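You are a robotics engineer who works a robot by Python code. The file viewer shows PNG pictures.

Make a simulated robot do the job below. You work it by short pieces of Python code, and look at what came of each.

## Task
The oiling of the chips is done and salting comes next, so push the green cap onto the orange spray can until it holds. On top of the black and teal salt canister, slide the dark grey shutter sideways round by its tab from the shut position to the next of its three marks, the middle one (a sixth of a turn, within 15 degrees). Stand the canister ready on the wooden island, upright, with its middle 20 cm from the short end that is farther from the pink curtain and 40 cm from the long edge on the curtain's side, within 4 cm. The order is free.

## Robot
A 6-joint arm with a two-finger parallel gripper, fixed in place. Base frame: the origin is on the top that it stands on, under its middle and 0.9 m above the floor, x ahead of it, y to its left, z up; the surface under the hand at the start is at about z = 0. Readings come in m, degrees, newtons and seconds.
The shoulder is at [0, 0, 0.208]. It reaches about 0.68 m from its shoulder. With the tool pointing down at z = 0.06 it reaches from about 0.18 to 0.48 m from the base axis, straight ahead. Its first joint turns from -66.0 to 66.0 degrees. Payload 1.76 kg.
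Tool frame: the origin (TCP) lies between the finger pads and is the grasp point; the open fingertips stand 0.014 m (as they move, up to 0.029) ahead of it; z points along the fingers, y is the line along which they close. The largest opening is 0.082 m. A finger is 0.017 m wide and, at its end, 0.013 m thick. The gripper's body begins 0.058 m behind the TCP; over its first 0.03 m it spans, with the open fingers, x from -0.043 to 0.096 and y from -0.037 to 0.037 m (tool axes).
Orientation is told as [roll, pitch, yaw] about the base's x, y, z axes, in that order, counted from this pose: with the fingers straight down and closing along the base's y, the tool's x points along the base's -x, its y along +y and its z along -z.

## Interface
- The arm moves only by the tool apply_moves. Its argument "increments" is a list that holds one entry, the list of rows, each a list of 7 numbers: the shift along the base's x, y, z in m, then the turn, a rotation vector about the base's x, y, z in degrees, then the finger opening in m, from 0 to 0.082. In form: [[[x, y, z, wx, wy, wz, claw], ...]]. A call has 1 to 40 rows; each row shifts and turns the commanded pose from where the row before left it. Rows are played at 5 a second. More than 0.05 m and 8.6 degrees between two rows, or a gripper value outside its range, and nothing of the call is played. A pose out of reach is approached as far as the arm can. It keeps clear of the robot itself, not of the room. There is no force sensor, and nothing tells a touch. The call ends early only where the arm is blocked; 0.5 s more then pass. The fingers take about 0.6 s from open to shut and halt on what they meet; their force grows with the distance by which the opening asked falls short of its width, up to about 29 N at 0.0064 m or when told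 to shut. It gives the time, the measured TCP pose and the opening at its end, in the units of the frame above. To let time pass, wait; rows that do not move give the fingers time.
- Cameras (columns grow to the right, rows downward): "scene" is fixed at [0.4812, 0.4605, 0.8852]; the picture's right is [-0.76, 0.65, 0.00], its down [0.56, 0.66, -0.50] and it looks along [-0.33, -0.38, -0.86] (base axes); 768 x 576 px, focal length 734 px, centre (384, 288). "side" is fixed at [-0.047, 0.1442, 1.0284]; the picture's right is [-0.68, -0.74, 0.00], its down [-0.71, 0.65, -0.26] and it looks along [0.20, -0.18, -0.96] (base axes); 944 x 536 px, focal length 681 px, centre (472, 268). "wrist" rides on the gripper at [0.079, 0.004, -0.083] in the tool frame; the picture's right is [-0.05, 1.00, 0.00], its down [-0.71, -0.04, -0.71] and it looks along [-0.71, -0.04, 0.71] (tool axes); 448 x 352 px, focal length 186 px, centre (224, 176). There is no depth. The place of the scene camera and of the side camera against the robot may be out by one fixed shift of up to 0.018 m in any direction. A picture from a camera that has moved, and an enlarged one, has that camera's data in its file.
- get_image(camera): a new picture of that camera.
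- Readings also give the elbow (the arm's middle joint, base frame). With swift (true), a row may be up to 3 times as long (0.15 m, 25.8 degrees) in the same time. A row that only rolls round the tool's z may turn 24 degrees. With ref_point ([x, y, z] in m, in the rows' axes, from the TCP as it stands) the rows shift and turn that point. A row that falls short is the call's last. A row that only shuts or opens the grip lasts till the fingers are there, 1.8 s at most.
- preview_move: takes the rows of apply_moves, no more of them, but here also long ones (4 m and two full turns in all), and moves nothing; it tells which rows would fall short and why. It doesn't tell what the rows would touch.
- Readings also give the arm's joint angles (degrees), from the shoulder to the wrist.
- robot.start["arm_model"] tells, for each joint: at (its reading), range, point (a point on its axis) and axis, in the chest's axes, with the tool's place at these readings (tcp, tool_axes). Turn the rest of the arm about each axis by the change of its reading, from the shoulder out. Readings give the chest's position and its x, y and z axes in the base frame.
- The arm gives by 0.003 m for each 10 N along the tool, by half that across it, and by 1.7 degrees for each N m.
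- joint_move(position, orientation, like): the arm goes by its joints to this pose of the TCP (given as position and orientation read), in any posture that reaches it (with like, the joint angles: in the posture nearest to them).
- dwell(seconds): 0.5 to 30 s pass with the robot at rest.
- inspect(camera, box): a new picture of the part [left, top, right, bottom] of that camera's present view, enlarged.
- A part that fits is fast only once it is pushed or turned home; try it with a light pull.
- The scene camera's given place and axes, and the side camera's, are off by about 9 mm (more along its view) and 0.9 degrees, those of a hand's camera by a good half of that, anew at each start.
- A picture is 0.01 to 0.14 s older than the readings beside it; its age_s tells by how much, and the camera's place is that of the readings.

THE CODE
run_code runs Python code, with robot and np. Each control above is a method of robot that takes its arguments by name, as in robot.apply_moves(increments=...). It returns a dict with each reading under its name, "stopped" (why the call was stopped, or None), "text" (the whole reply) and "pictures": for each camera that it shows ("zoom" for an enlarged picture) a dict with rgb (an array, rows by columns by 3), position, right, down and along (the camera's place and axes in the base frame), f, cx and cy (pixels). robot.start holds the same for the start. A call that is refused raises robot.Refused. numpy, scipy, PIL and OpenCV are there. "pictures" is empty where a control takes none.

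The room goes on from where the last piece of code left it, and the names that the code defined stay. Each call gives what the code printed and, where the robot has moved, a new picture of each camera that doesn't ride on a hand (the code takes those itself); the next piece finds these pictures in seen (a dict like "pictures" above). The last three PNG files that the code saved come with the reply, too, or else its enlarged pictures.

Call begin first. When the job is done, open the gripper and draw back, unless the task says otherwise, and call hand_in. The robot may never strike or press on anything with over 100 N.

Request:
begin()

```text
The code runs in /workdir/runs/start0.
t: 0.0
position: [0.2068, -0.1279, 0.3253]
orientation: [-0.1, -0.1, 0.0]
width: 0.0814
joint angles: [31.8, -5.0, 0.0, 81.8, 0.1, 103.0, -31.9]
elbow: [0.0032, -0.0049, 0.4417]
chest position: [0.0001, -0.0004, 0.2073]
chest axes: [[1.0, 0.0, 0.0], [0.0, 1.0, 0.0], [0.0, 0.0, 1.0]]
at 0 s; pictures: scene, side
```

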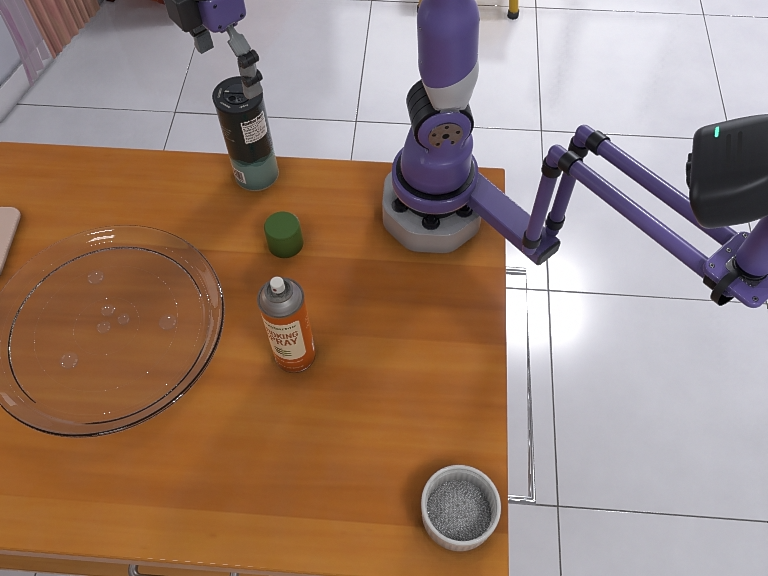

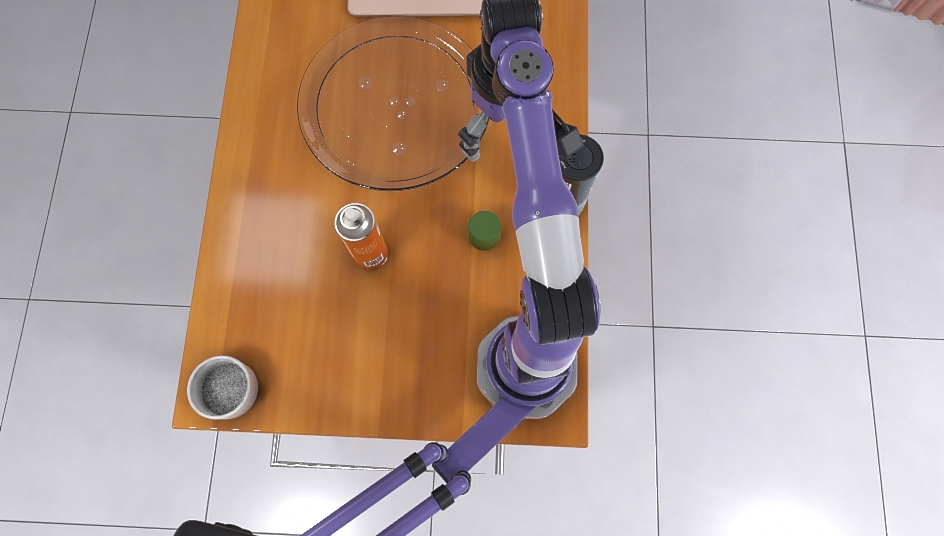

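```python
import json
def show(d,ind=0):
    for k,v in d.items():
        if k=='pictures':
            for c,p in v.items():
                print(c,{kk:(vv if kk!='rgb' else vv.shape) for kk,vv in p.items()})
        else: print(k,v)
show(robot.start)
r=robot.inspect(camera='scene',box=[170,50,330,200]); show(r)
r=robot.inspect(camera='scene',box=[210,200,380,380])
r=robot.get_image(camera='wrist'); show(r)
```

```text
stopped None
text t: 0.0
position: [0.2068, -0.1279, 0.3253]
orientation: [-0.1, -0.1, 0.0]
width: 0.0814
joint angles: [31.8, -5.0, 0.0, 81.8, 0.1, 103.0, -31.9]
elbow: [0.0032, -0.0049, 0.4417]
chest position: [0.0001, -0.0004, 0.2073]
chest axes: [[1.0, 0.0, 0.0], [0.0, 1.0, 0.0], [0.0, 0.0, 1.0]]
t 0.0
position [0.2068, -0.1279, 0.3253]
orientation [-0.1, -0.1, 0.0]
width 0.0814
joint angles [31.8, -5.0, 0.0, 81.8, 0.1, 103.0, -31.9]
elbow [0.0032, -0.0049, 0.4417]
chest position [0.0001, -0.0004, 0.2073]
chest axes [[1.0, 0.0, 0.0], [0.0, 1.0, 0.0], [0.0, 0.0, 1.0]]
scene {'position': array([0.4812, 0.4605, 0.8852]), 'right': array([-0.7631,  0.6462,  0.    ]), 'down': array([ 0.5583,  0.6593, -0.5035]), 'along': array([-0.3254, -0.3843, -0.864 ]), 'f': 734.5, 'cx': 384.0, 'cy': 288.0, 'age_s': 0.075, 'rgb': (576, 768, 3)}
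wrist {'position': array([ 0.1272, -0.124 ,  0.4079]), 'right': array([ 0.0531,  0.9986, -0.001 ]), 'down': array([ 0.7039, -0.0368,  0.7093]), 'along': array([ 0.7083, -0.0383, -0.7049]), 'f': 185.7, 'cx': 224.0, 'cy': 176.0, 'age_s': 0.023, 'rgb': (352, 448, 3)}
side {'position': array([-0.047 ,  0.1442,  1.0284]), 'right': array([-0.6765, -0.7365,  0.    ]), 'down': array([-0.7102,  0.6523, -0.2649]), 'along': array([ 0.1951, -0.1792, -0.9643]), 'f': 681.3, 'cx': 472.0, 'cy': 268.0, 'age_s': 0.07, 'rgb': (536, 944, 3)}
arm_model {'at': [31.84, -4.96, 0.0, 81.8, 0.07, 102.97, -31.92], 'range': [[-64.0, 64.0], [-84.0, 118.0], [0.0, 0.0], [2.0, 147.0], [-84.0, 84.0], [-115.0, 115.0], [-172.0, 172.0]], 'point': [[0.0, 0.0, -0.108], [0.0, 0.0, 0.0], [-0.0051, 0.0032, 0.0689], [0.004, -0.0025, 0.2317], [0.163, -0.1012, 0.3009], [0.2057, -0.1278, 0.3126], [0.2058, -0.1279, 0.2516]], 'axis': [[0.0, 0.0, -1.0], [0.5276, 0.8495, 0.0], [0.0, 0.0, 0.0], [0.5276, 0.8495, 0.0], [0.1934, -0.1201, -0.9737], [0.5286, 0.8489, 0.0003], [0.003, -0.0015, -1.0]], 'slides': [False, False, False, False, False, False, False], 'tcp': [0.2062, -0.1281, 0.1182], 'tool_axes': [[-1.0, -0.0001, -0.003], [-0.0001, 1.0, -0.0015], [0.003, -0.0015, -1.0]]}
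stopped None
text 3.84 times; it has an f, cx and cy of its own
3.84 times; it has an f, cx and cy of its own 
zoom {'position': array([0.4812, 0.4605, 0.8852]), 'right': array([-0.7631,  0.6462,  0.    ]), 'down': array([ 0.5583,  0.6593, -0.5035]), 'along': array([-0.3254, -0.3843, -0.864 ]), 'f': 2820.6, 'cx': 898.6, 'cy': 913.9, 'age_s': 0.075, 'rgb': (576, 768, 3)}
stopped None
text taken
taken 
wrist {'position': array([ 0.1272, -0.124 ,  0.4079]), 'right': array([ 0.0531,  0.9986, -0.001 ]), 'down': array([ 0.7039, -0.0368,  0.7093]), 'along': array([ 0.7083, -0.0383, -0.7049]), 'f': 185.7, 'cx': 224.0, 'cy': 176.0, 'age_s': 0.023, 'rgb': (352, 448, 3)}
at 0 s; pictures: 002_zoom.png, 003_zoom.png
```

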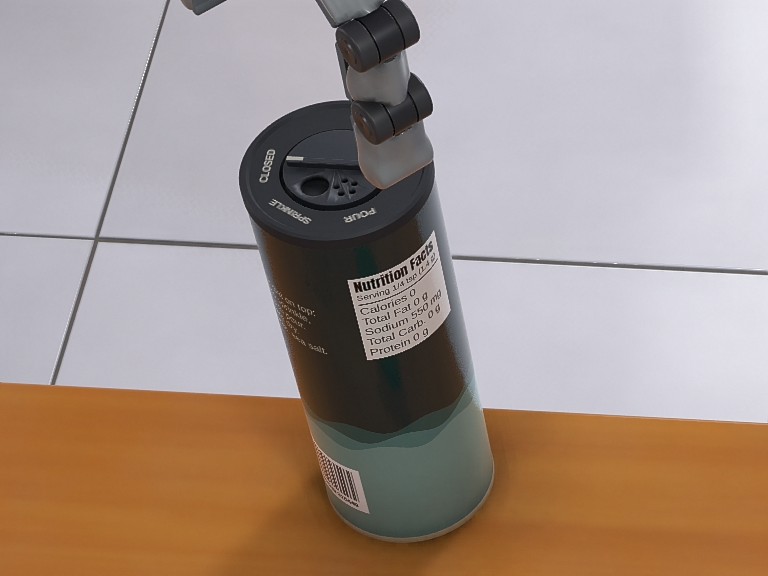

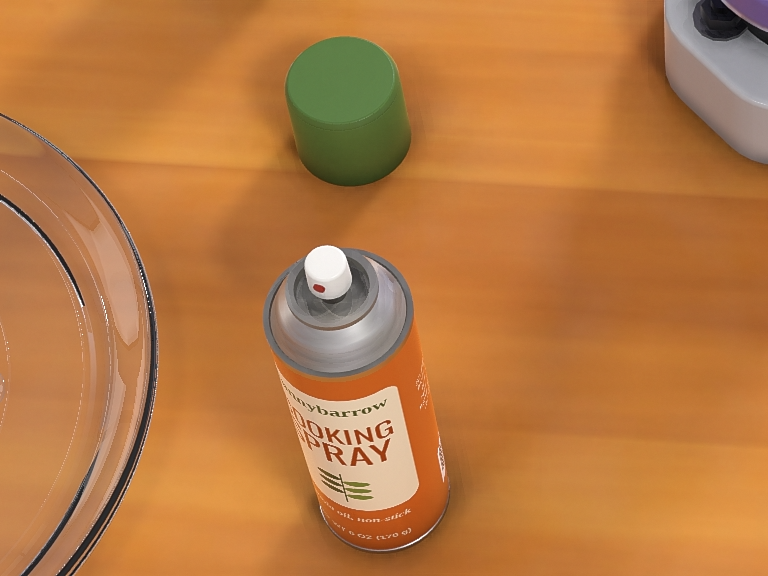

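```python
from PIL import Image, ImageDraw
import cv2
from scipy.spatial.transform import Rotation as Rot
def ray(p,u,v):
    d=np.array(p['along'])+(u-p['cx'])/p['f']*np.array(p['right'])+(v-p['cy'])/p['f']*np.array(p['down'])
    return np.array(p['position']),d/np.linalg.norm(d)
def onz(p,u,v,z=0):
    o,d=ray(p,u,v); return o+d*(z-o[2])/d[2]
def proj(p,P):
    d=np.array(P)-np.array(p['position']); a=d@np.array(p['along'])
    return np.array([p['cx']+p['f']*(d@np.array(p['right']))/a,p['cy']+p['f']*(d@np.array(p['down']))/a]).T
def tri(obs):
    A=np.zeros((3,3));b=np.zeros(3)
    for p,u,v in obs:
        o,d=ray(p,u,v);M=np.eye(3)-np.outer(d,d);A+=M;b+=M@o
    P=np.linalg.solve(A,b)
    return P,[np.round(proj(p,P)-[u,v],1) for p,u,v in obs]
def save(p,name,s=1):
    im=Image.fromarray(np.asarray(p['rgb']).astype(np.uint8))
    if s!=1: im=im.resize((int(im.width*s),int(im.height*s)),Image.BICUBIC)
    im.save(name)
np.set_printoptions(precision=4,suppress=True)
S0=robot.start['pictures']['scene'];D0=robot.start['pictures']['side'];W0=robot.start['pictures']['wrist']
print('scene corners')
for uv in [(505,169),(508,570),(0,142),(0,549),(400,573),(256,172),(293,357),(283,243),(460,520),(432,215)]: print(uv,onz(S0,*uv))
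print('side')
for uv in [(587,446),(173,428),(239,0),(588,0),(371,253),(484,234),(225,388),(527,368)]: print(uv,onz(D0,*uv))
print('cap top',tri([(S0,282,224),(D0,484,225)]))
print('nozzle',tri([(S0,277,281),(D0,351,213)]))
print('canister top',tri([(S0,238,93),(D0,581,157)]))
print('corner',tri([(S0,505,169),(D0,587,446)]))
save(W0,'w.png',2)
r=robot.inspect(camera='side',box=[520,110,640,230])
```

```text
scene corners
(505, 169) [-0.1315  0.0253  0.    ]
(508, 570) [0.2804 0.442  0.    ]
(0, 142) [ 0.4378 -0.5281  0.    ]
(0, 549) [0.712  0.0464 0.    ]
(400, 573) [0.3764 0.3649 0.    ]
(256, 172) [ 0.1646 -0.2177  0.    ]
(293, 357) [0.3079 0.0696 0.    ]
(283, 243) [ 0.2106 -0.0851  0.    ]
(460, 520) [0.2839 0.366  0.    ]
(432, 215) [0.0127 0.0172 0.    ]
side
(587, 446) [-0.1511  0.0118  0.    ]
(173, 428) [0.2788 0.442  0.    ]
(239, 0) [ 0.7969 -0.0757  0.    ]
(588, 0) [ 0.3826 -0.5268  0.    ]
(371, 253) [0.2867 0.0537 0.    ]
(484, 234) [ 0.1894 -0.0988  0.    ]
(225, 388) [0.2737 0.3504 0.    ]
(527, 368) [-0.0098 -0.0023  0.    ]
cap top (array([ 0.1967, -0.105 ,  0.0137]), [array([-0.5, -0.2]), array([-0.1,  0.5])])
nozzle (array([0.296 , 0.0513, 0.1601]), [array([-0.1, -0.1]), array([-0. ,  0.1])])
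canister top (array([ 0.1498, -0.2476,  0.1333]), [array([-0.,  0.]), array([-0.,  0.])])
corner (array([-0.1549,  0.0079, -0.0343]), [array([-0.4, -0.1]), array([-0.1,  0.4])])
at 0 s; pictures: w.png
```

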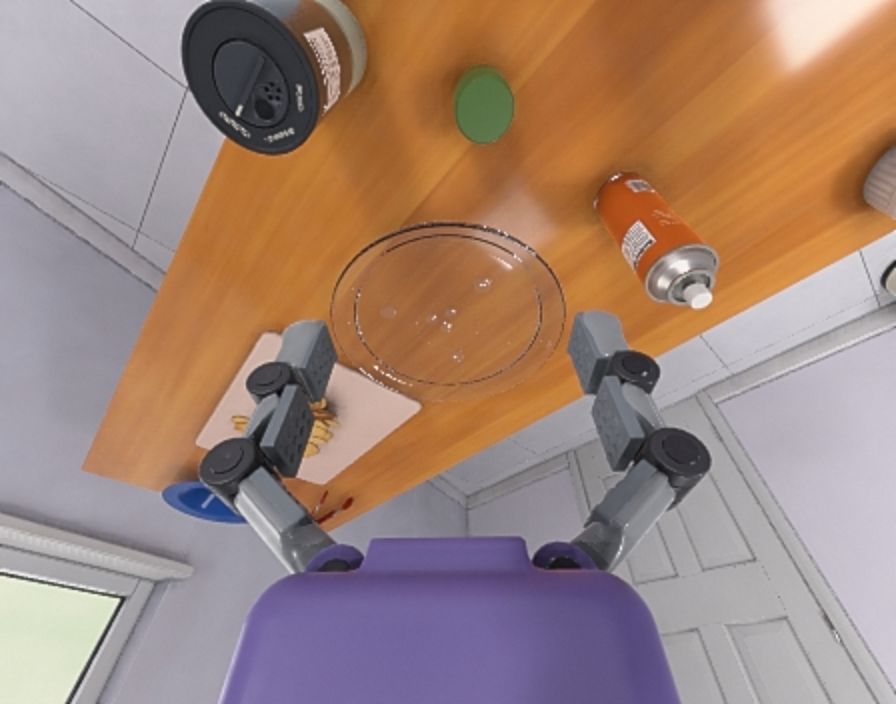

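```python
R0=np.diag([-1.,1,-1])
def RfromO(o): return Rot.from_euler('xyz',o,degrees=True).as_matrix()@R0
def OfromR(R): return Rot.from_matrix(R@R0.T).as_euler('xyz',degrees=True)
ST={'p':np.array(robot.start['position']),'R':RfromO(robot.start['orientation']),'w':0.082,'last':robot.start}
def zoom(cam,box,name=None):
    r=robot.inspect(camera=cam,box=[int(round(b)) for b in box]); p=r['pictures']['zoom']
    if name: save(p,name)
    return p
Zc=zoom('wrist',[80,0,190,86],'a.png')
Zb=zoom('side',[520,110,640,200],'b.png')
Za=zoom('scene',[180,50,308,146],'c.png')
print(Zc['rgb'].shape,Zc['f'])
print(onz(W0,42,235))
print(onz(D0,900,10,-0.9))
```

```text
(352, 448, 3) 756.5
[ 0.8772 -1.0008  0.    ]
[ 0.0402 -1.8398 -0.9   ]
at 0 s; pictures: a.png, b.png, c.png
```

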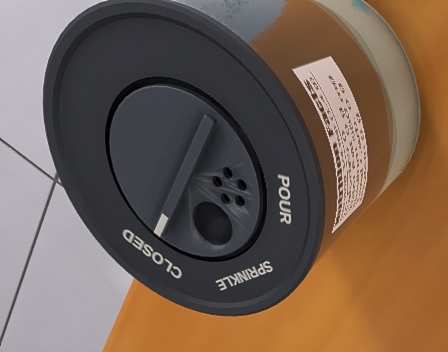

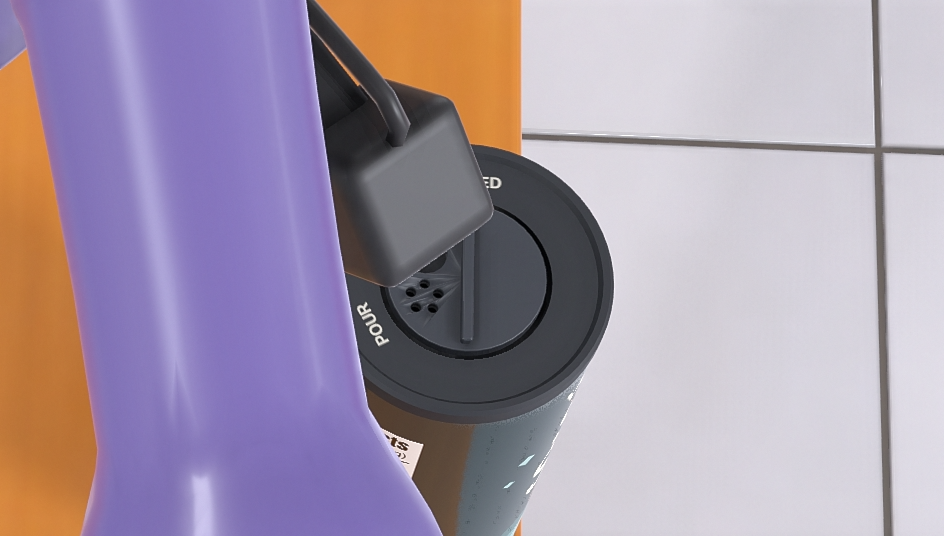

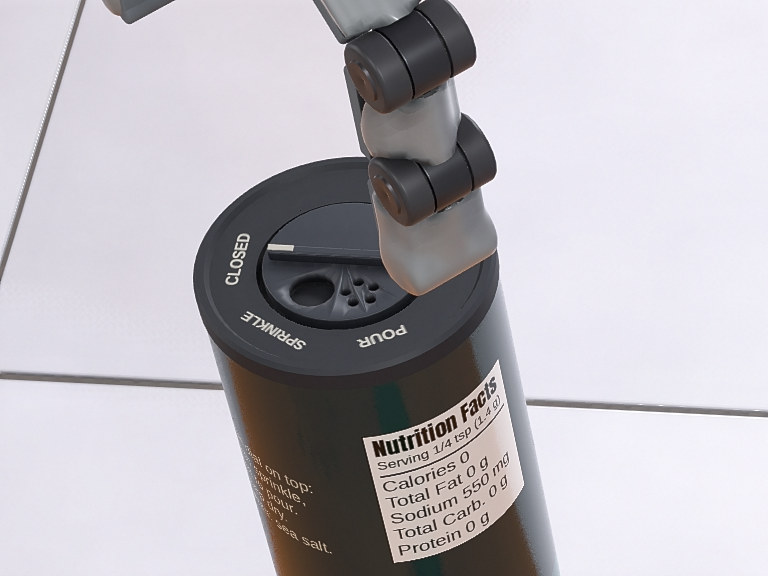

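```python
def rows_to(p=None,R=None,w=None,step=0.03,astep=7,n=None,p0=None,R0_=None,w0=None):
    p0=ST['p'] if p0 is None else p0; Ra=ST['R'] if R0_ is None else R0_
    p=p0 if p is None else np.array(p,float); R=Ra if R is None else R; w=ST['w'] if w is None else w
    rv=Rot.from_matrix(R@Ra.T).as_rotvec(degrees=True); d=p-p0
    if n is None: n=max(1,int(np.ceil(np.linalg.norm(d)/step)),int(np.ceil(np.linalg.norm(rv)/astep)))
    return [[*(d/n).tolist(),*(rv/n).tolist(),float(w)] for _ in range(n)],p,R,w
def rep(r):
    print('t',r['t'],'pos',r['position'],'ori',r['orientation'],'w',r['width'],'J',r['joint angles'],'stopped',r['stopped'])
def go(p=None,o=None,w=None,R=None,step=0.03,astep=7,n=None,quiet=False,hold=0):
    if o is not None: R=RfromO(o)
    rows,p,R,w=rows_to(p,R,w,step,astep,n)
    rows+= [[0,0,0,0,0,0,float(w)]]*hold
    for i in range(0,len(rows),40):
        r=robot.apply_moves(increments=[rows[i:i+40]])
        if r['stopped']: 
            print('STOPPED',r['text']); 
            ST.update(p=np.array(r['position']),R=RfromO(r['orientation']),w=w,last=r); return r
    ST.update(p=p,R=R,w=w,last=r)
    if not quiet: rep(r)
    return r
def prev(p=None,o=None,R=None,w=None):
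    if o is not None: R=RfromO(o)
    rows,_,_,_=rows_to(p,R,w)
    r=robot.preview_move(increments=[rows[:40]]); print(r['text']); return r
prev([0.2,-0.2,0.28],[0,0,-45])
prev([0.2,-0.28,0.25],[0,0,-55])
prev([0.3,0.05,0.28],[0,0,10])
prev([0.15,-0.248,0.2],[0,0,-45])
prev([0.15,-0.248,0.2],[0,0,45])
r=go([0.2,-0.2,0.30],[0,0,-45]); print(r['text']); print(r['pictures'].keys())
p=robot.get_image(camera='wrist')['pictures']['wrist']; save(p,'w.png',2)
```

```text
every row is in reach
every row is in reach
every row is in reach
every row is in reach
every row is in reach
t 1.8 pos [0.199, -0.2015, 0.3014] ori [-0.1, 0.0, -45.1] w 0.0814 J [45.3, 3.7, 0.0, 78.2, -1.2, 98.1, 1.0] stopped None
t: 1.8
position: [0.199, -0.2015, 0.3014]
orientation: [-0.1, 0.0, -45.1]
width: 0.0814
joint angles: [45.3, 3.7, 0.0, 78.2, -1.2, 98.1, 1.0]
elbow: [0.0251, -0.0279, 0.4362]
joints allow a turn about the tool's z of: [170.0, -170.0]
chest position: [0.0001, -0.0004, 0.2073]
chest axes: [[1.0, 0.0, 0.0], [0.0, 1.0, 0.0], [0.0, 0.0, 1.0]]
dict_keys([])
at 2 s; pictures: scene, side, w.png
```

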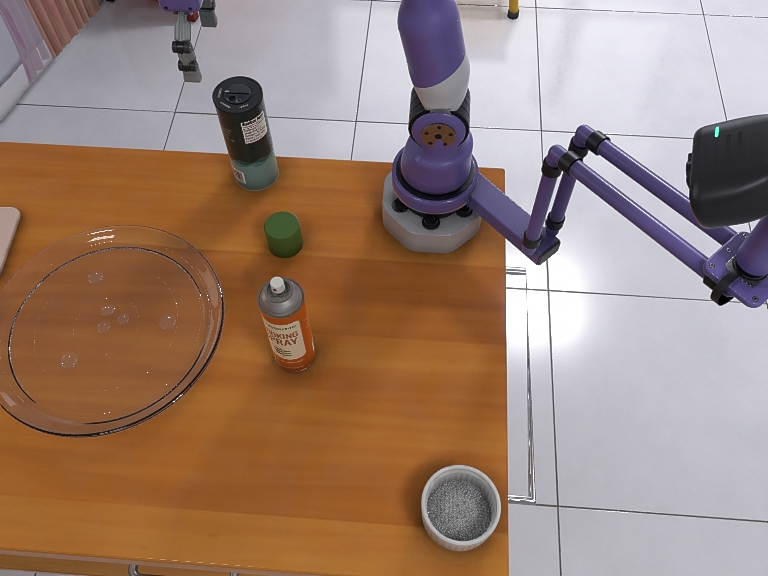

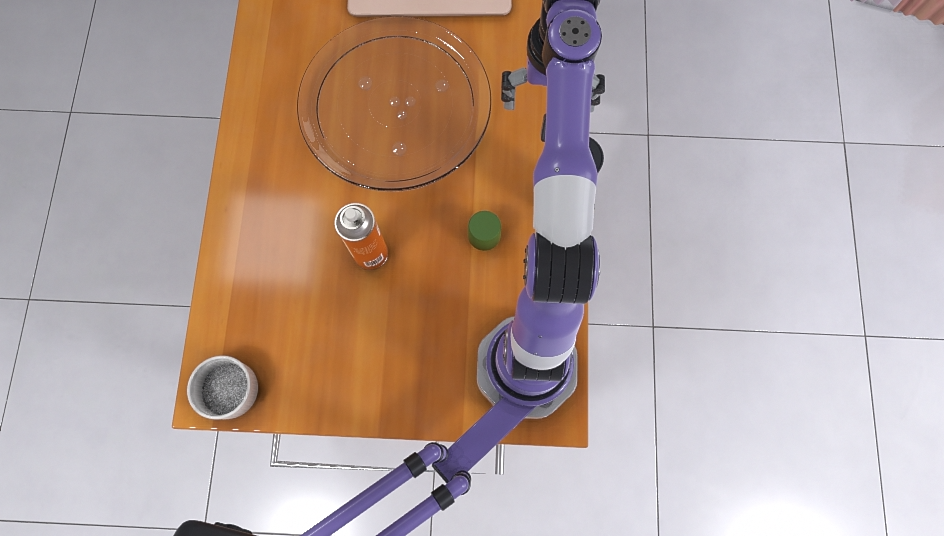

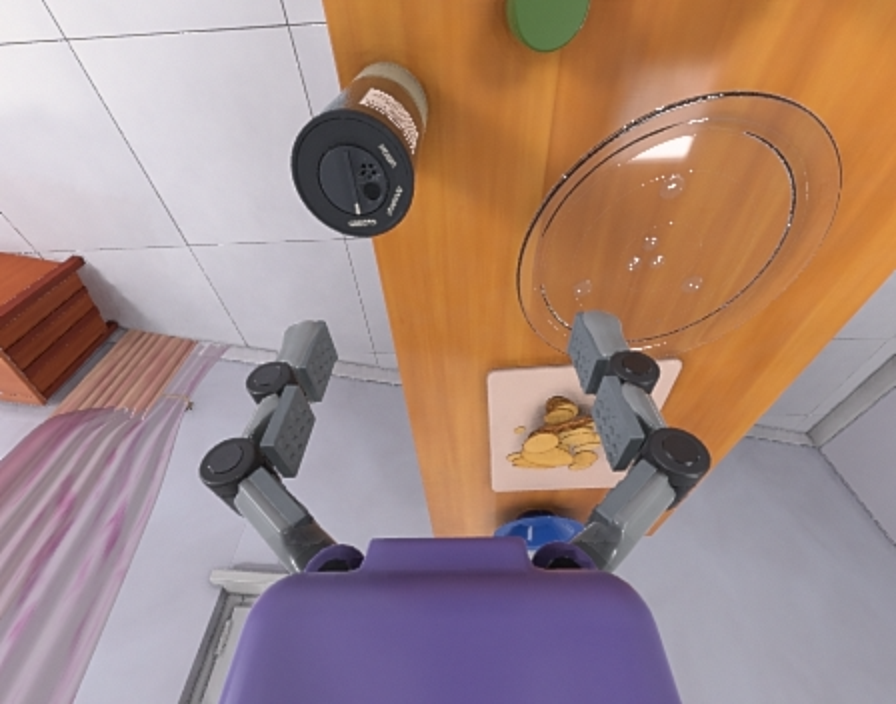

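```python
import time
SZ={'wrist':(448,352),'scene':(768,576),'side':(944,536)}
def mosaic(cam,k=2):
    W,H=SZ[cam]; out=np.zeros((H*k,W*k,3),np.uint8); base=None
    for i in range(k):
        for j in range(k):
            p=robot.inspect(camera=cam,box=[j*W//k,i*H//k,(j+1)*W//k,(i+1)*H//k])['pictures']['zoom']
            if base is None: base=dict(p)
            out[i*H:(i+1)*H,j*W:(j+1)*W]=p['rgb']
    base['rgb']=out; return base
t0=time.time()
M=mosaic('wrist',4); print(time.time()-t0,{k:v for k,v in M.items() if k!='rgb'})
M['tp']=np.array(ST['last']['position']);M['to']=np.array(ST['last']['orientation']);M['J']=ST['last']['joint angles']
V=[M]
save(M,'m.png')
```

```text
5.250887393951416 {'position': array([ 0.1473, -0.1419,  0.3834]), 'right': array([ 0.744 ,  0.6682, -0.0035]), 'down': array([ 0.4746, -0.5248,  0.7066]), 'along': array([ 0.4704, -0.5274, -0.7076]), 'f': 743.0, 'cx': 896.0, 'cy': 704.0, 'age_s': 0.02}
at 2 s; pictures: m.png
```

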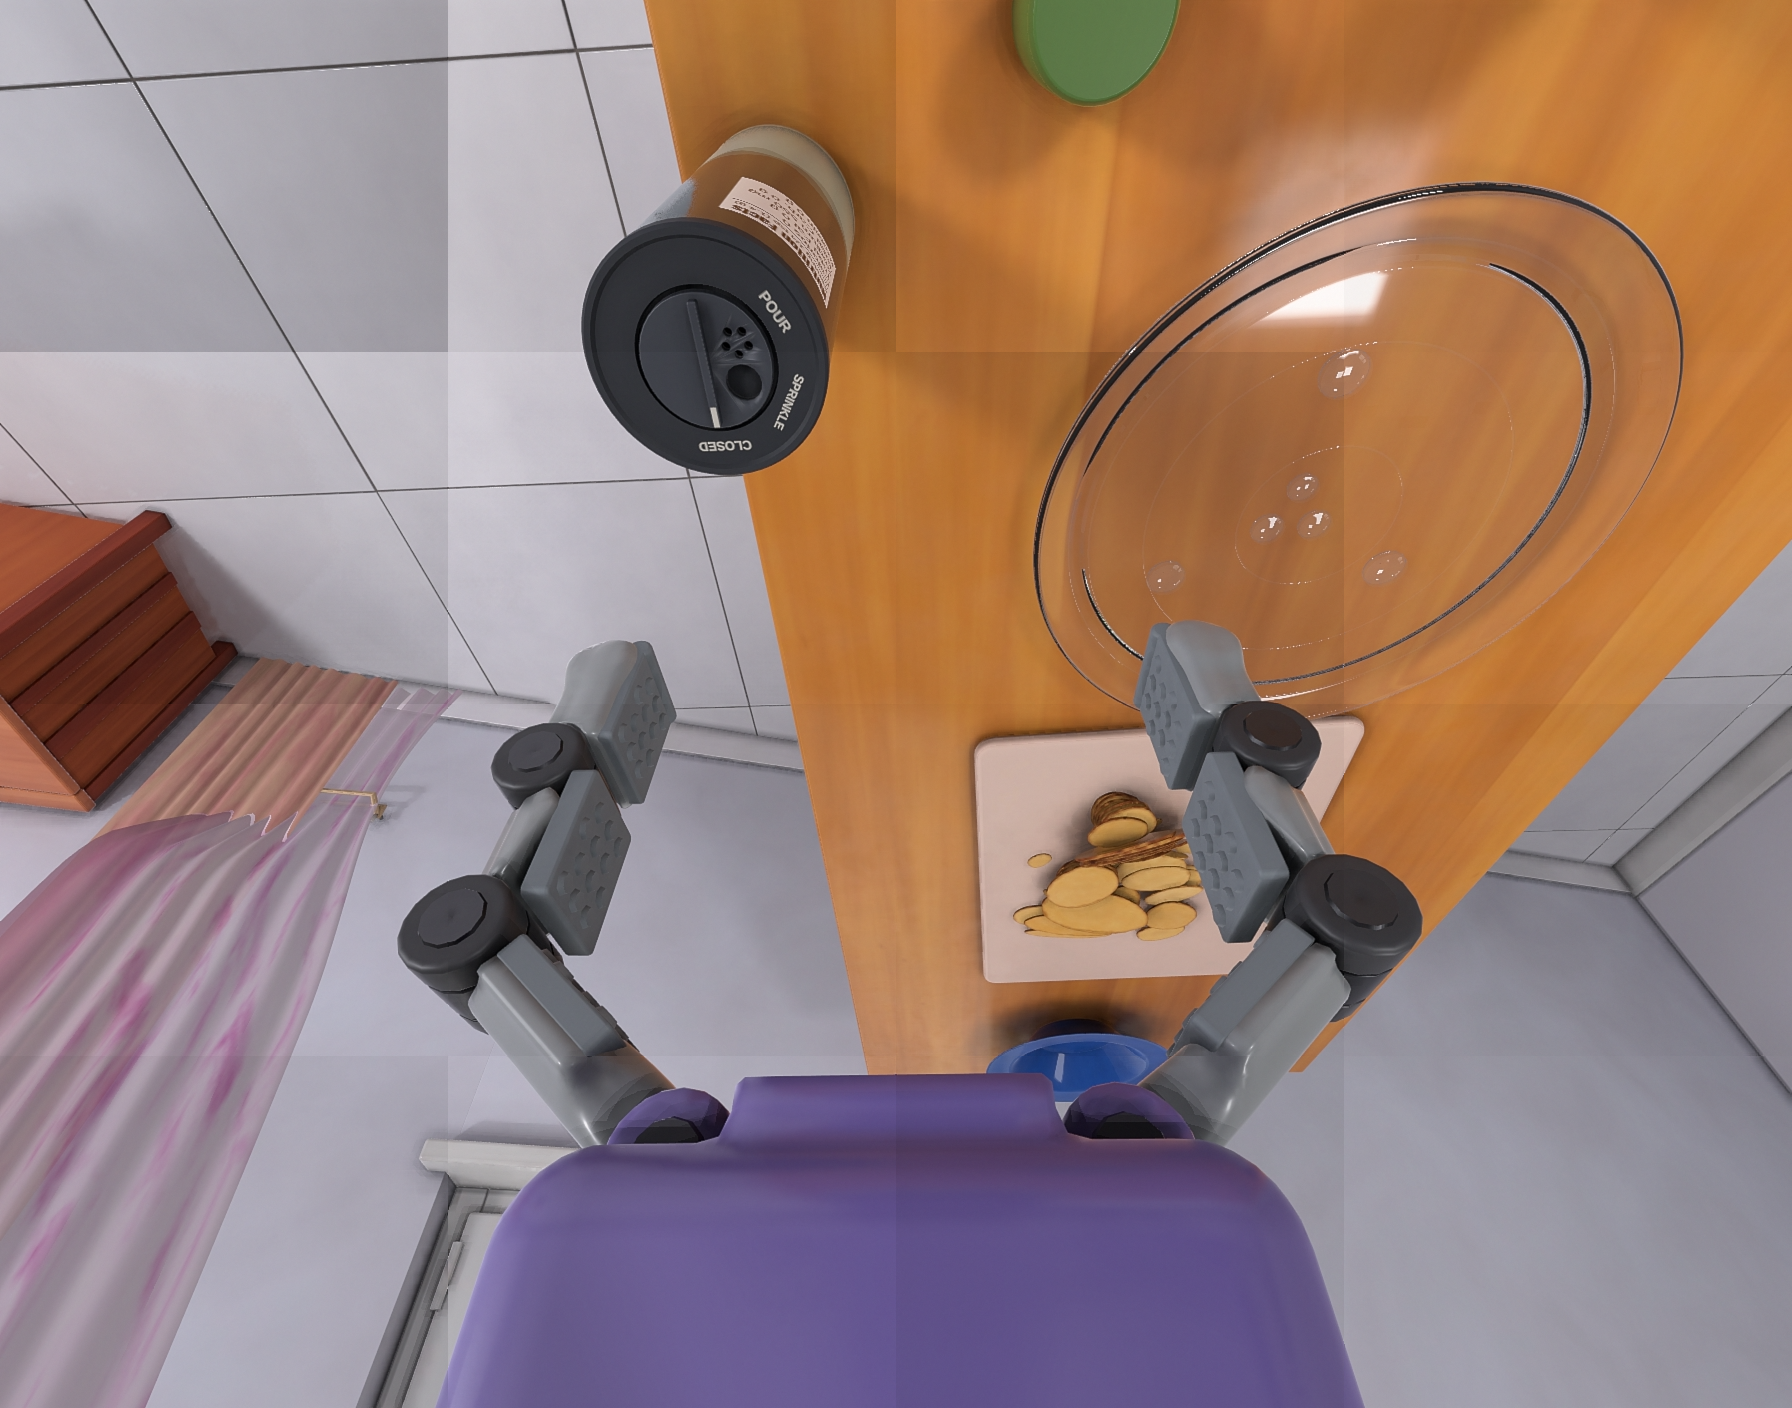

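```python
def grab(k=4):
    M=mosaic('wrist',k); r=ST['last']
    M.update(tp=np.array(r['position']),to=np.array(r['orientation']),J=r['joint angles'],cp=ST['p'].copy(),cR=ST['R'].copy(),w=r['width'])
    V.append(M); return M
V[0].update(cp=ST['p'].copy(),cR=ST['R'].copy(),w=0.0814)
poses=[([0.17,-0.26,0.25],[0,0,-45]),([0.19,-0.25,0.26],[0,0,20]),([0.18,-0.24,0.26],[0,0,-115]),([0.24,-0.14,0.26],[0,0,-30])]
for p,o in poses:
    go(p,o,hold=2); grab()
def sheet(ims,name,w=896,cols=2):
    ims=[Image.fromarray(i['rgb'] if isinstance(i,dict) else i) for i in ims]
    ims=[i.resize((w,int(i.height*w/i.width)),Image.LANCZOS) for i in ims]; h=max(i.height for i in ims)
    S=Image.new('RGB',(w*cols,h*((len(ims)+cols-1)//cols)))
    for k,i in enumerate(ims): S.paste(i,((k%cols)*w,(k//cols)*h))
    S.save(name)
sheet(V[1:5],'m.png')
```

```text
t 3.0 pos [0.1698, -0.2618, 0.2507] ori [0.0, -0.1, -45.0] w 0.0814 J [57.1, 9.2, 0.0, 83.3, -1.2, 87.5, -11.0] stopped None
t 5.4 pos [0.1893, -0.2508, 0.2613] ori [0.1, 0.1, 19.8] w 0.0814 J [56.7, 11.1, 0.0, 78.6, -24.3, 90.4, -52.3] stopped None
t 9.9 pos [0.1796, -0.2392, 0.261] ori [0.0, 0.1, -115.2] w 0.0814 J [46.0, 9.9, 0.0, 80.2, 46.8, 90.0, 22.4] stopped None
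t 13.1 pos [0.2387, -0.1408, 0.2609] ori [-0.2, 0.0, -30.3] w 0.0814 J [20.1, 8.5, 0.0, 81.8, 71.0, 89.8, -60.7] stopped None
at 13 s; pictures: scene, side, m.png
```

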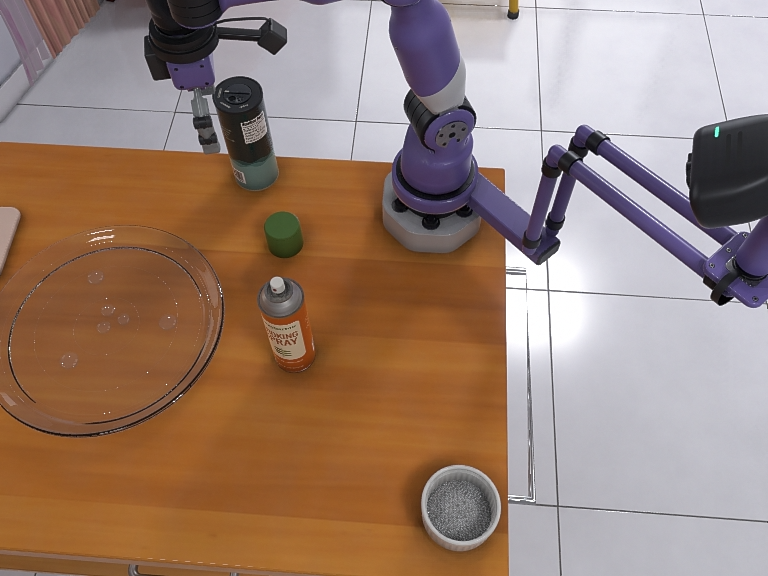

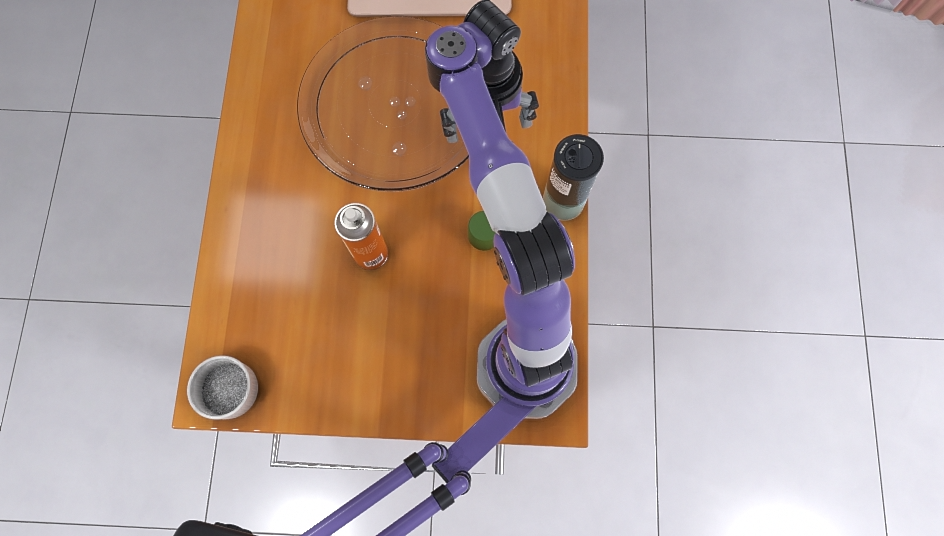

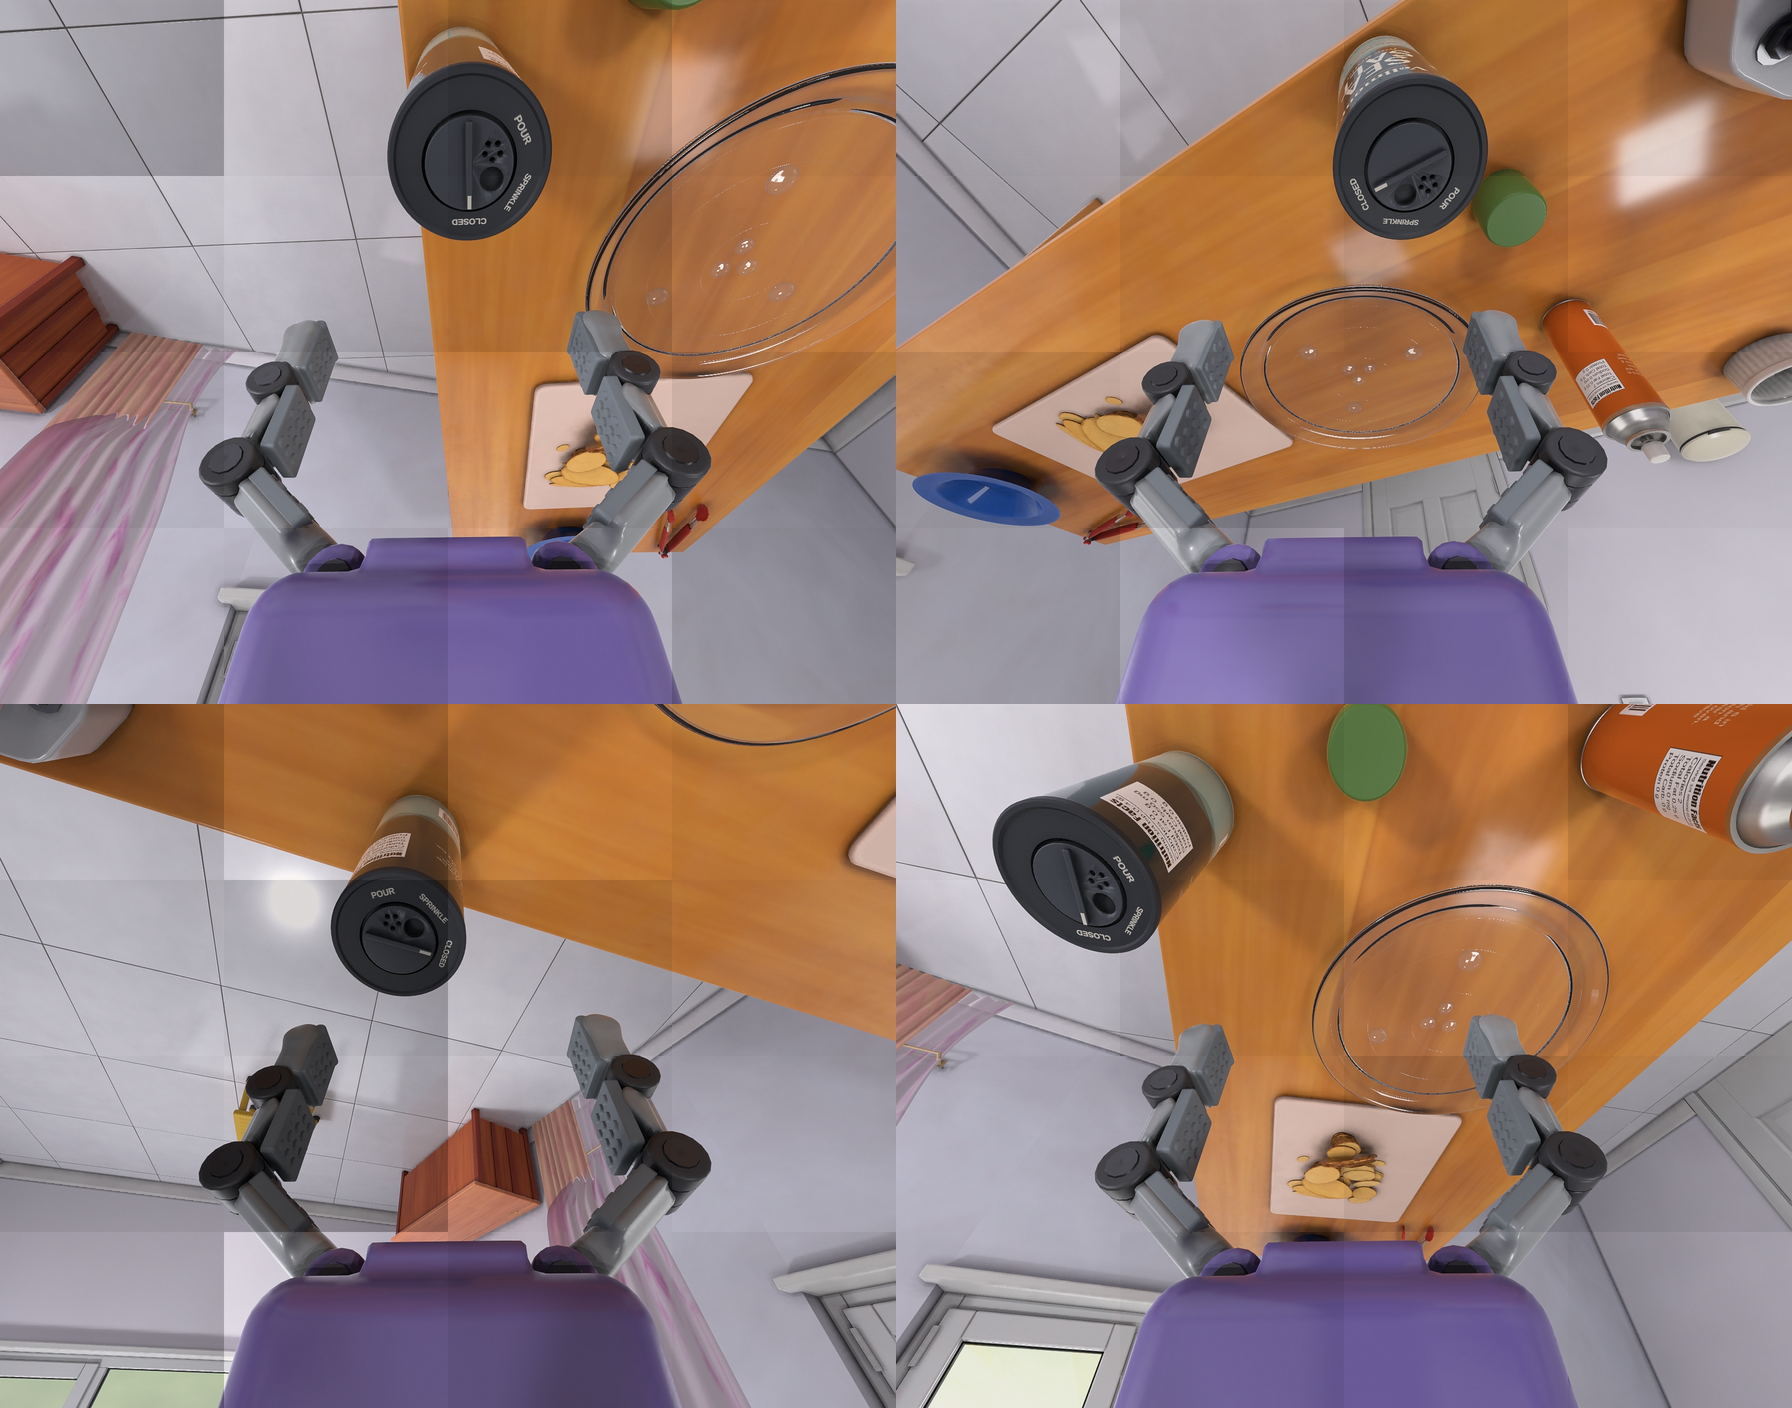

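```python
poses=[([0.27,-0.06,0.31],[0,0,-10]),([0.31,0.05,0.27],[0,0,10]),([0.29,0.05,0.27],[0,0,-70]),([0.30,0.06,0.27],[0,0,90])]
for p,o in poses:
    prev(p,o); go(p,o,hold=2); grab()
sheet(V[5:9],'m.png')
```

```text
would fall short: row 1 (row 1: the arm can't take that pose from this posture; short by 0.009 m and 2.0 degrees; another posture of the arm reaches the last pose)
t 14.3 pos [0.2411, -0.128, 0.2696] ori [0.3, -0.1, -26.9] w 0.0814 J [20.2, 3.5, 0.0, 86.1, 46.7, 90.4, -39.9] stopped None
would fall short: row 2, 3, 4, 5 (row 2: joint 4 at its end (1 is at the shoulder); short by 0.021 m and 3.0 degrees; another posture of the arm reaches the last pose)
t 15.4 pos [0.2525, -0.1025, 0.262] ori [0.4, -0.2, -22.4] w 0.0814 J [11.8, 10.3, 0.0, 79.4, 85.1, 90.4, -74.5] stopped None
would fall short: row 8 (row 8: joint 4 at its end (1 is at the shoulder); short by 0.003 m and 7.0 degrees; another posture of the arm reaches the last pose)
t 17.4 pos [0.2409, -0.1038, 0.2631] ori [0.1, 0.2, -69.3] w 0.0814 J [12.2, 7.6, 0.0, 82.5, 84.8, 90.3, -27.7] stopped None
every row is in reach
t 22.6 pos [0.2509, -0.0943, 0.2639] ori [0.3, 0.6, 90.7] w 0.0814 J [11.1, 2.9, 0.0, 87.7, 54.9, 89.2, -156.7] stopped None
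at 23 s; pictures: scene, side, m.png
```

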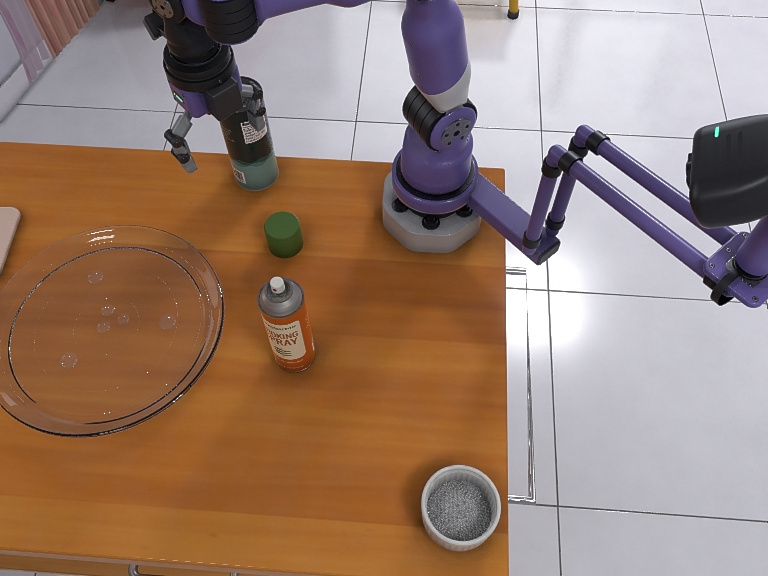

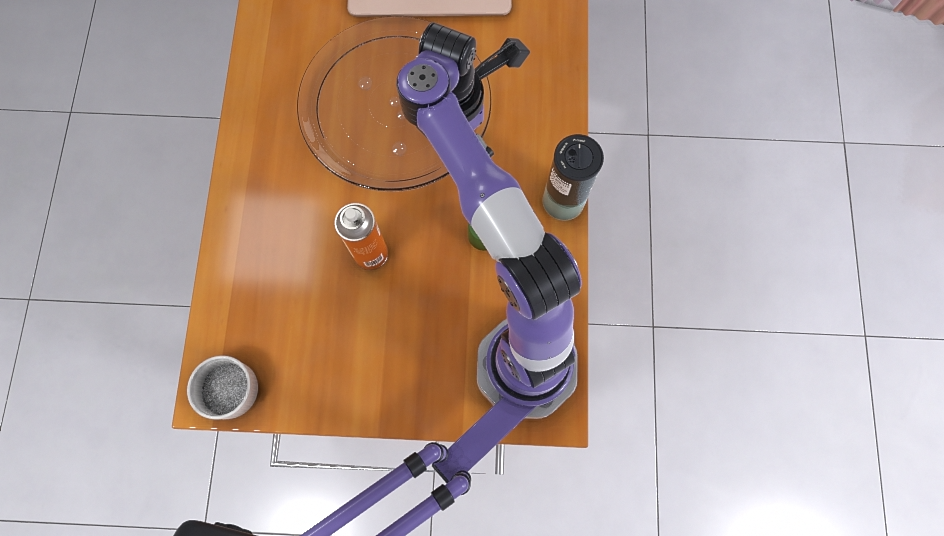

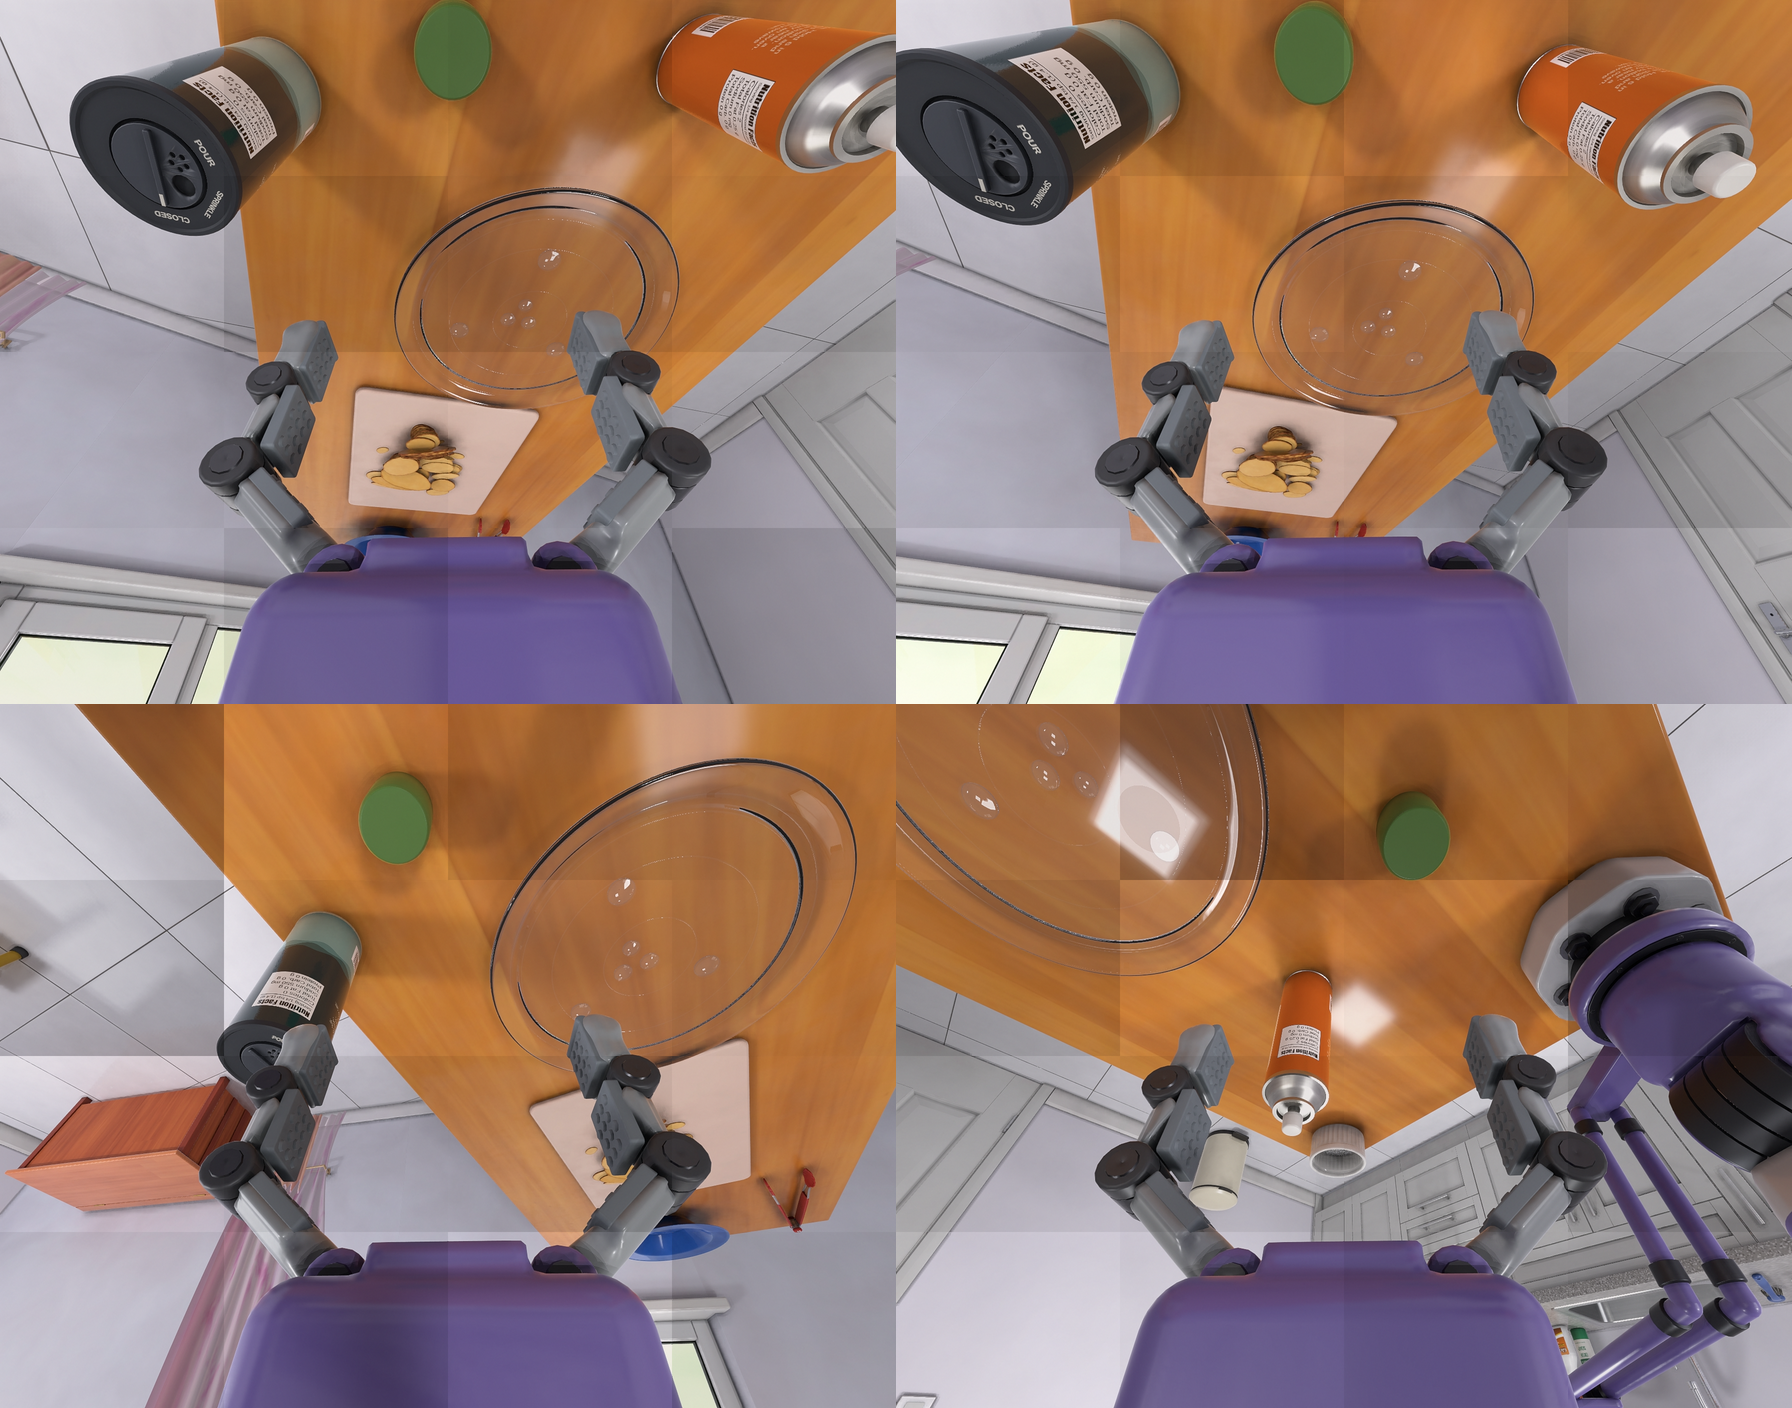

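```python
print(ST['last']['text'])
AM=robot.start['arm_model']
def fk(J,pts=False):
    T=np.eye(4);P=[]
    for i in range(7):
        a=np.array(AM['axis'][i],float);pt=np.array(AM['point'][i],float)
        P.append((T@np.r_[pt,1])[:3]+[0,0,0.208])
        if np.linalg.norm(a)<.5: continue
        Rm=Rot.from_rotvec(a/np.linalg.norm(a)*np.radians(J[i]-AM['at'][i])).as_matrix()
        Ti=np.eye(4);Ti[:3,:3]=Rm;Ti[:3,3]=pt-Rm@pt;T=T@Ti
    p=(T@np.r_[AM['tcp'],1])[:3]+[0,0,0.208]; R=T[:3,:3]@np.array(AM['tool_axes']).T
    return (p,R,P) if pts else (p,R)
from scipy.optimize import least_squares
def ik(p,R,J0=None):
    if J0 is None: J0=[-np.degrees(np.arctan2(p[1],p[0])),10,0,80,0,80,0]
    idx=[0,1,3,4,5,6]
    def f(x):
        J=np.zeros(7);J[idx]=x;q,Q=fk(J)
        return np.r_[(q-p)*1000,Rot.from_matrix(Q@R.T).as_rotvec(degrees=True)*3,0.02*(x[3]-J0[4])]
    s=least_squares(f,np.array(J0,float)[idx]);J=np.zeros(7);J[idx]=s.x;return J
for v in V:
    q,Q=fk(v['J']);print(np.round((q-v['tp'])*1000,1),np.round(OfromR(Q)-v['to'],2))
for p,o in [([0.25,-0.09,0.33],[0,0,-20]),([0.3,0.05,0.24],[0,0,10]),([0.3,0.05,0.2],[0,0,10]),([0.15,-0.25,0.19],[0,0,-45]),([0.15,-0.25,0.15],[0,0,-45]),([0.197,-0.105,0.04],[0,0,-28])]:
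    print(p,ik(np.array(p),RfromO(o)).round(1))
Jt=ik(np.array([0.25,-0.09,0.33]),RfromO([0,0,-20]));Jc=np.array(ST['last']['joint angles'])
for s in np.linspace(0,1,6): print(fk(Jc+(Jt-Jc)*s)[0])
```

```text
t: 22.6
position: [0.2509, -0.0943, 0.2639]
orientation: [0.3, 0.6, 90.7]
width: 0.0814
joint angles: [11.1, 2.9, 0.0, 87.7, 54.9, 89.2, -156.7]
elbow: [0.0345, -0.0089, 0.4359]
joints allow a turn about the tool's z of: [350.0, 0.0]
chest position: [0.0001, -0.0004, 0.2073]
chest axes: [[1.0, 0.0, 0.0], [0.0, 1.0, 0.0], [0.0, 0.0, 1.0]]
[0.5 0.6 0.2] [-0.07 -0.   -0.02]
[0.5 0.8 0.2] [0.05 0.09 0.09]
[-0.   0.3 -0.3] [-0.08  0.07  0.09]
[-0.4 -0.5 -0.4] [-0.09 -0.06 -0.01]
[0.3 0.7 0.5] [-0.03  0.2  -0.11]
[ 1.8 -0.4 -1.2] [ 0.    0.01 -0.11]
[ 0.2 -1.4 -0.3] [ 0.04  0.01 -0.01]
[-0.1  0.2 -0. ] [-0.04  0.12 -0.01]
[-0.7 -0.1  0.9] [-0.03  0.01 -0.  ]
[0.25, -0.09, 0.33] [ 19.8   1.4   0.   74.   -0.  104.6   0.2]
[0.3, 0.05, 0.24] [-9.5  7.2  0.  88.3  0.  84.5 -0.6]
[0.3, 0.05, 0.2] [-9.5  7.9  0.  96.5  0.  75.5 -0.5]
[0.15, -0.25, 0.19] [ 59.    5.3   0.  102.    0.   72.7 -14. ]
[0.15, -0.25, 0.15] [ 59.    8.1   0.  108.2   0.   63.7 -14. ]
[0.197, -0.105, 0.04] [ 28.   10.5   0.  136.4   0.   33.1  -0.1]
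[ 0.2502 -0.0944  0.2648]
[ 0.2581 -0.0901  0.2774]
[ 0.2616 -0.0869  0.2907]
[ 0.261  -0.0855  0.3041]
[ 0.2569 -0.0864  0.3172]
[ 0.25 -0.09  0.33]
at 23 s; pictures: none, as the robot has not moved
```

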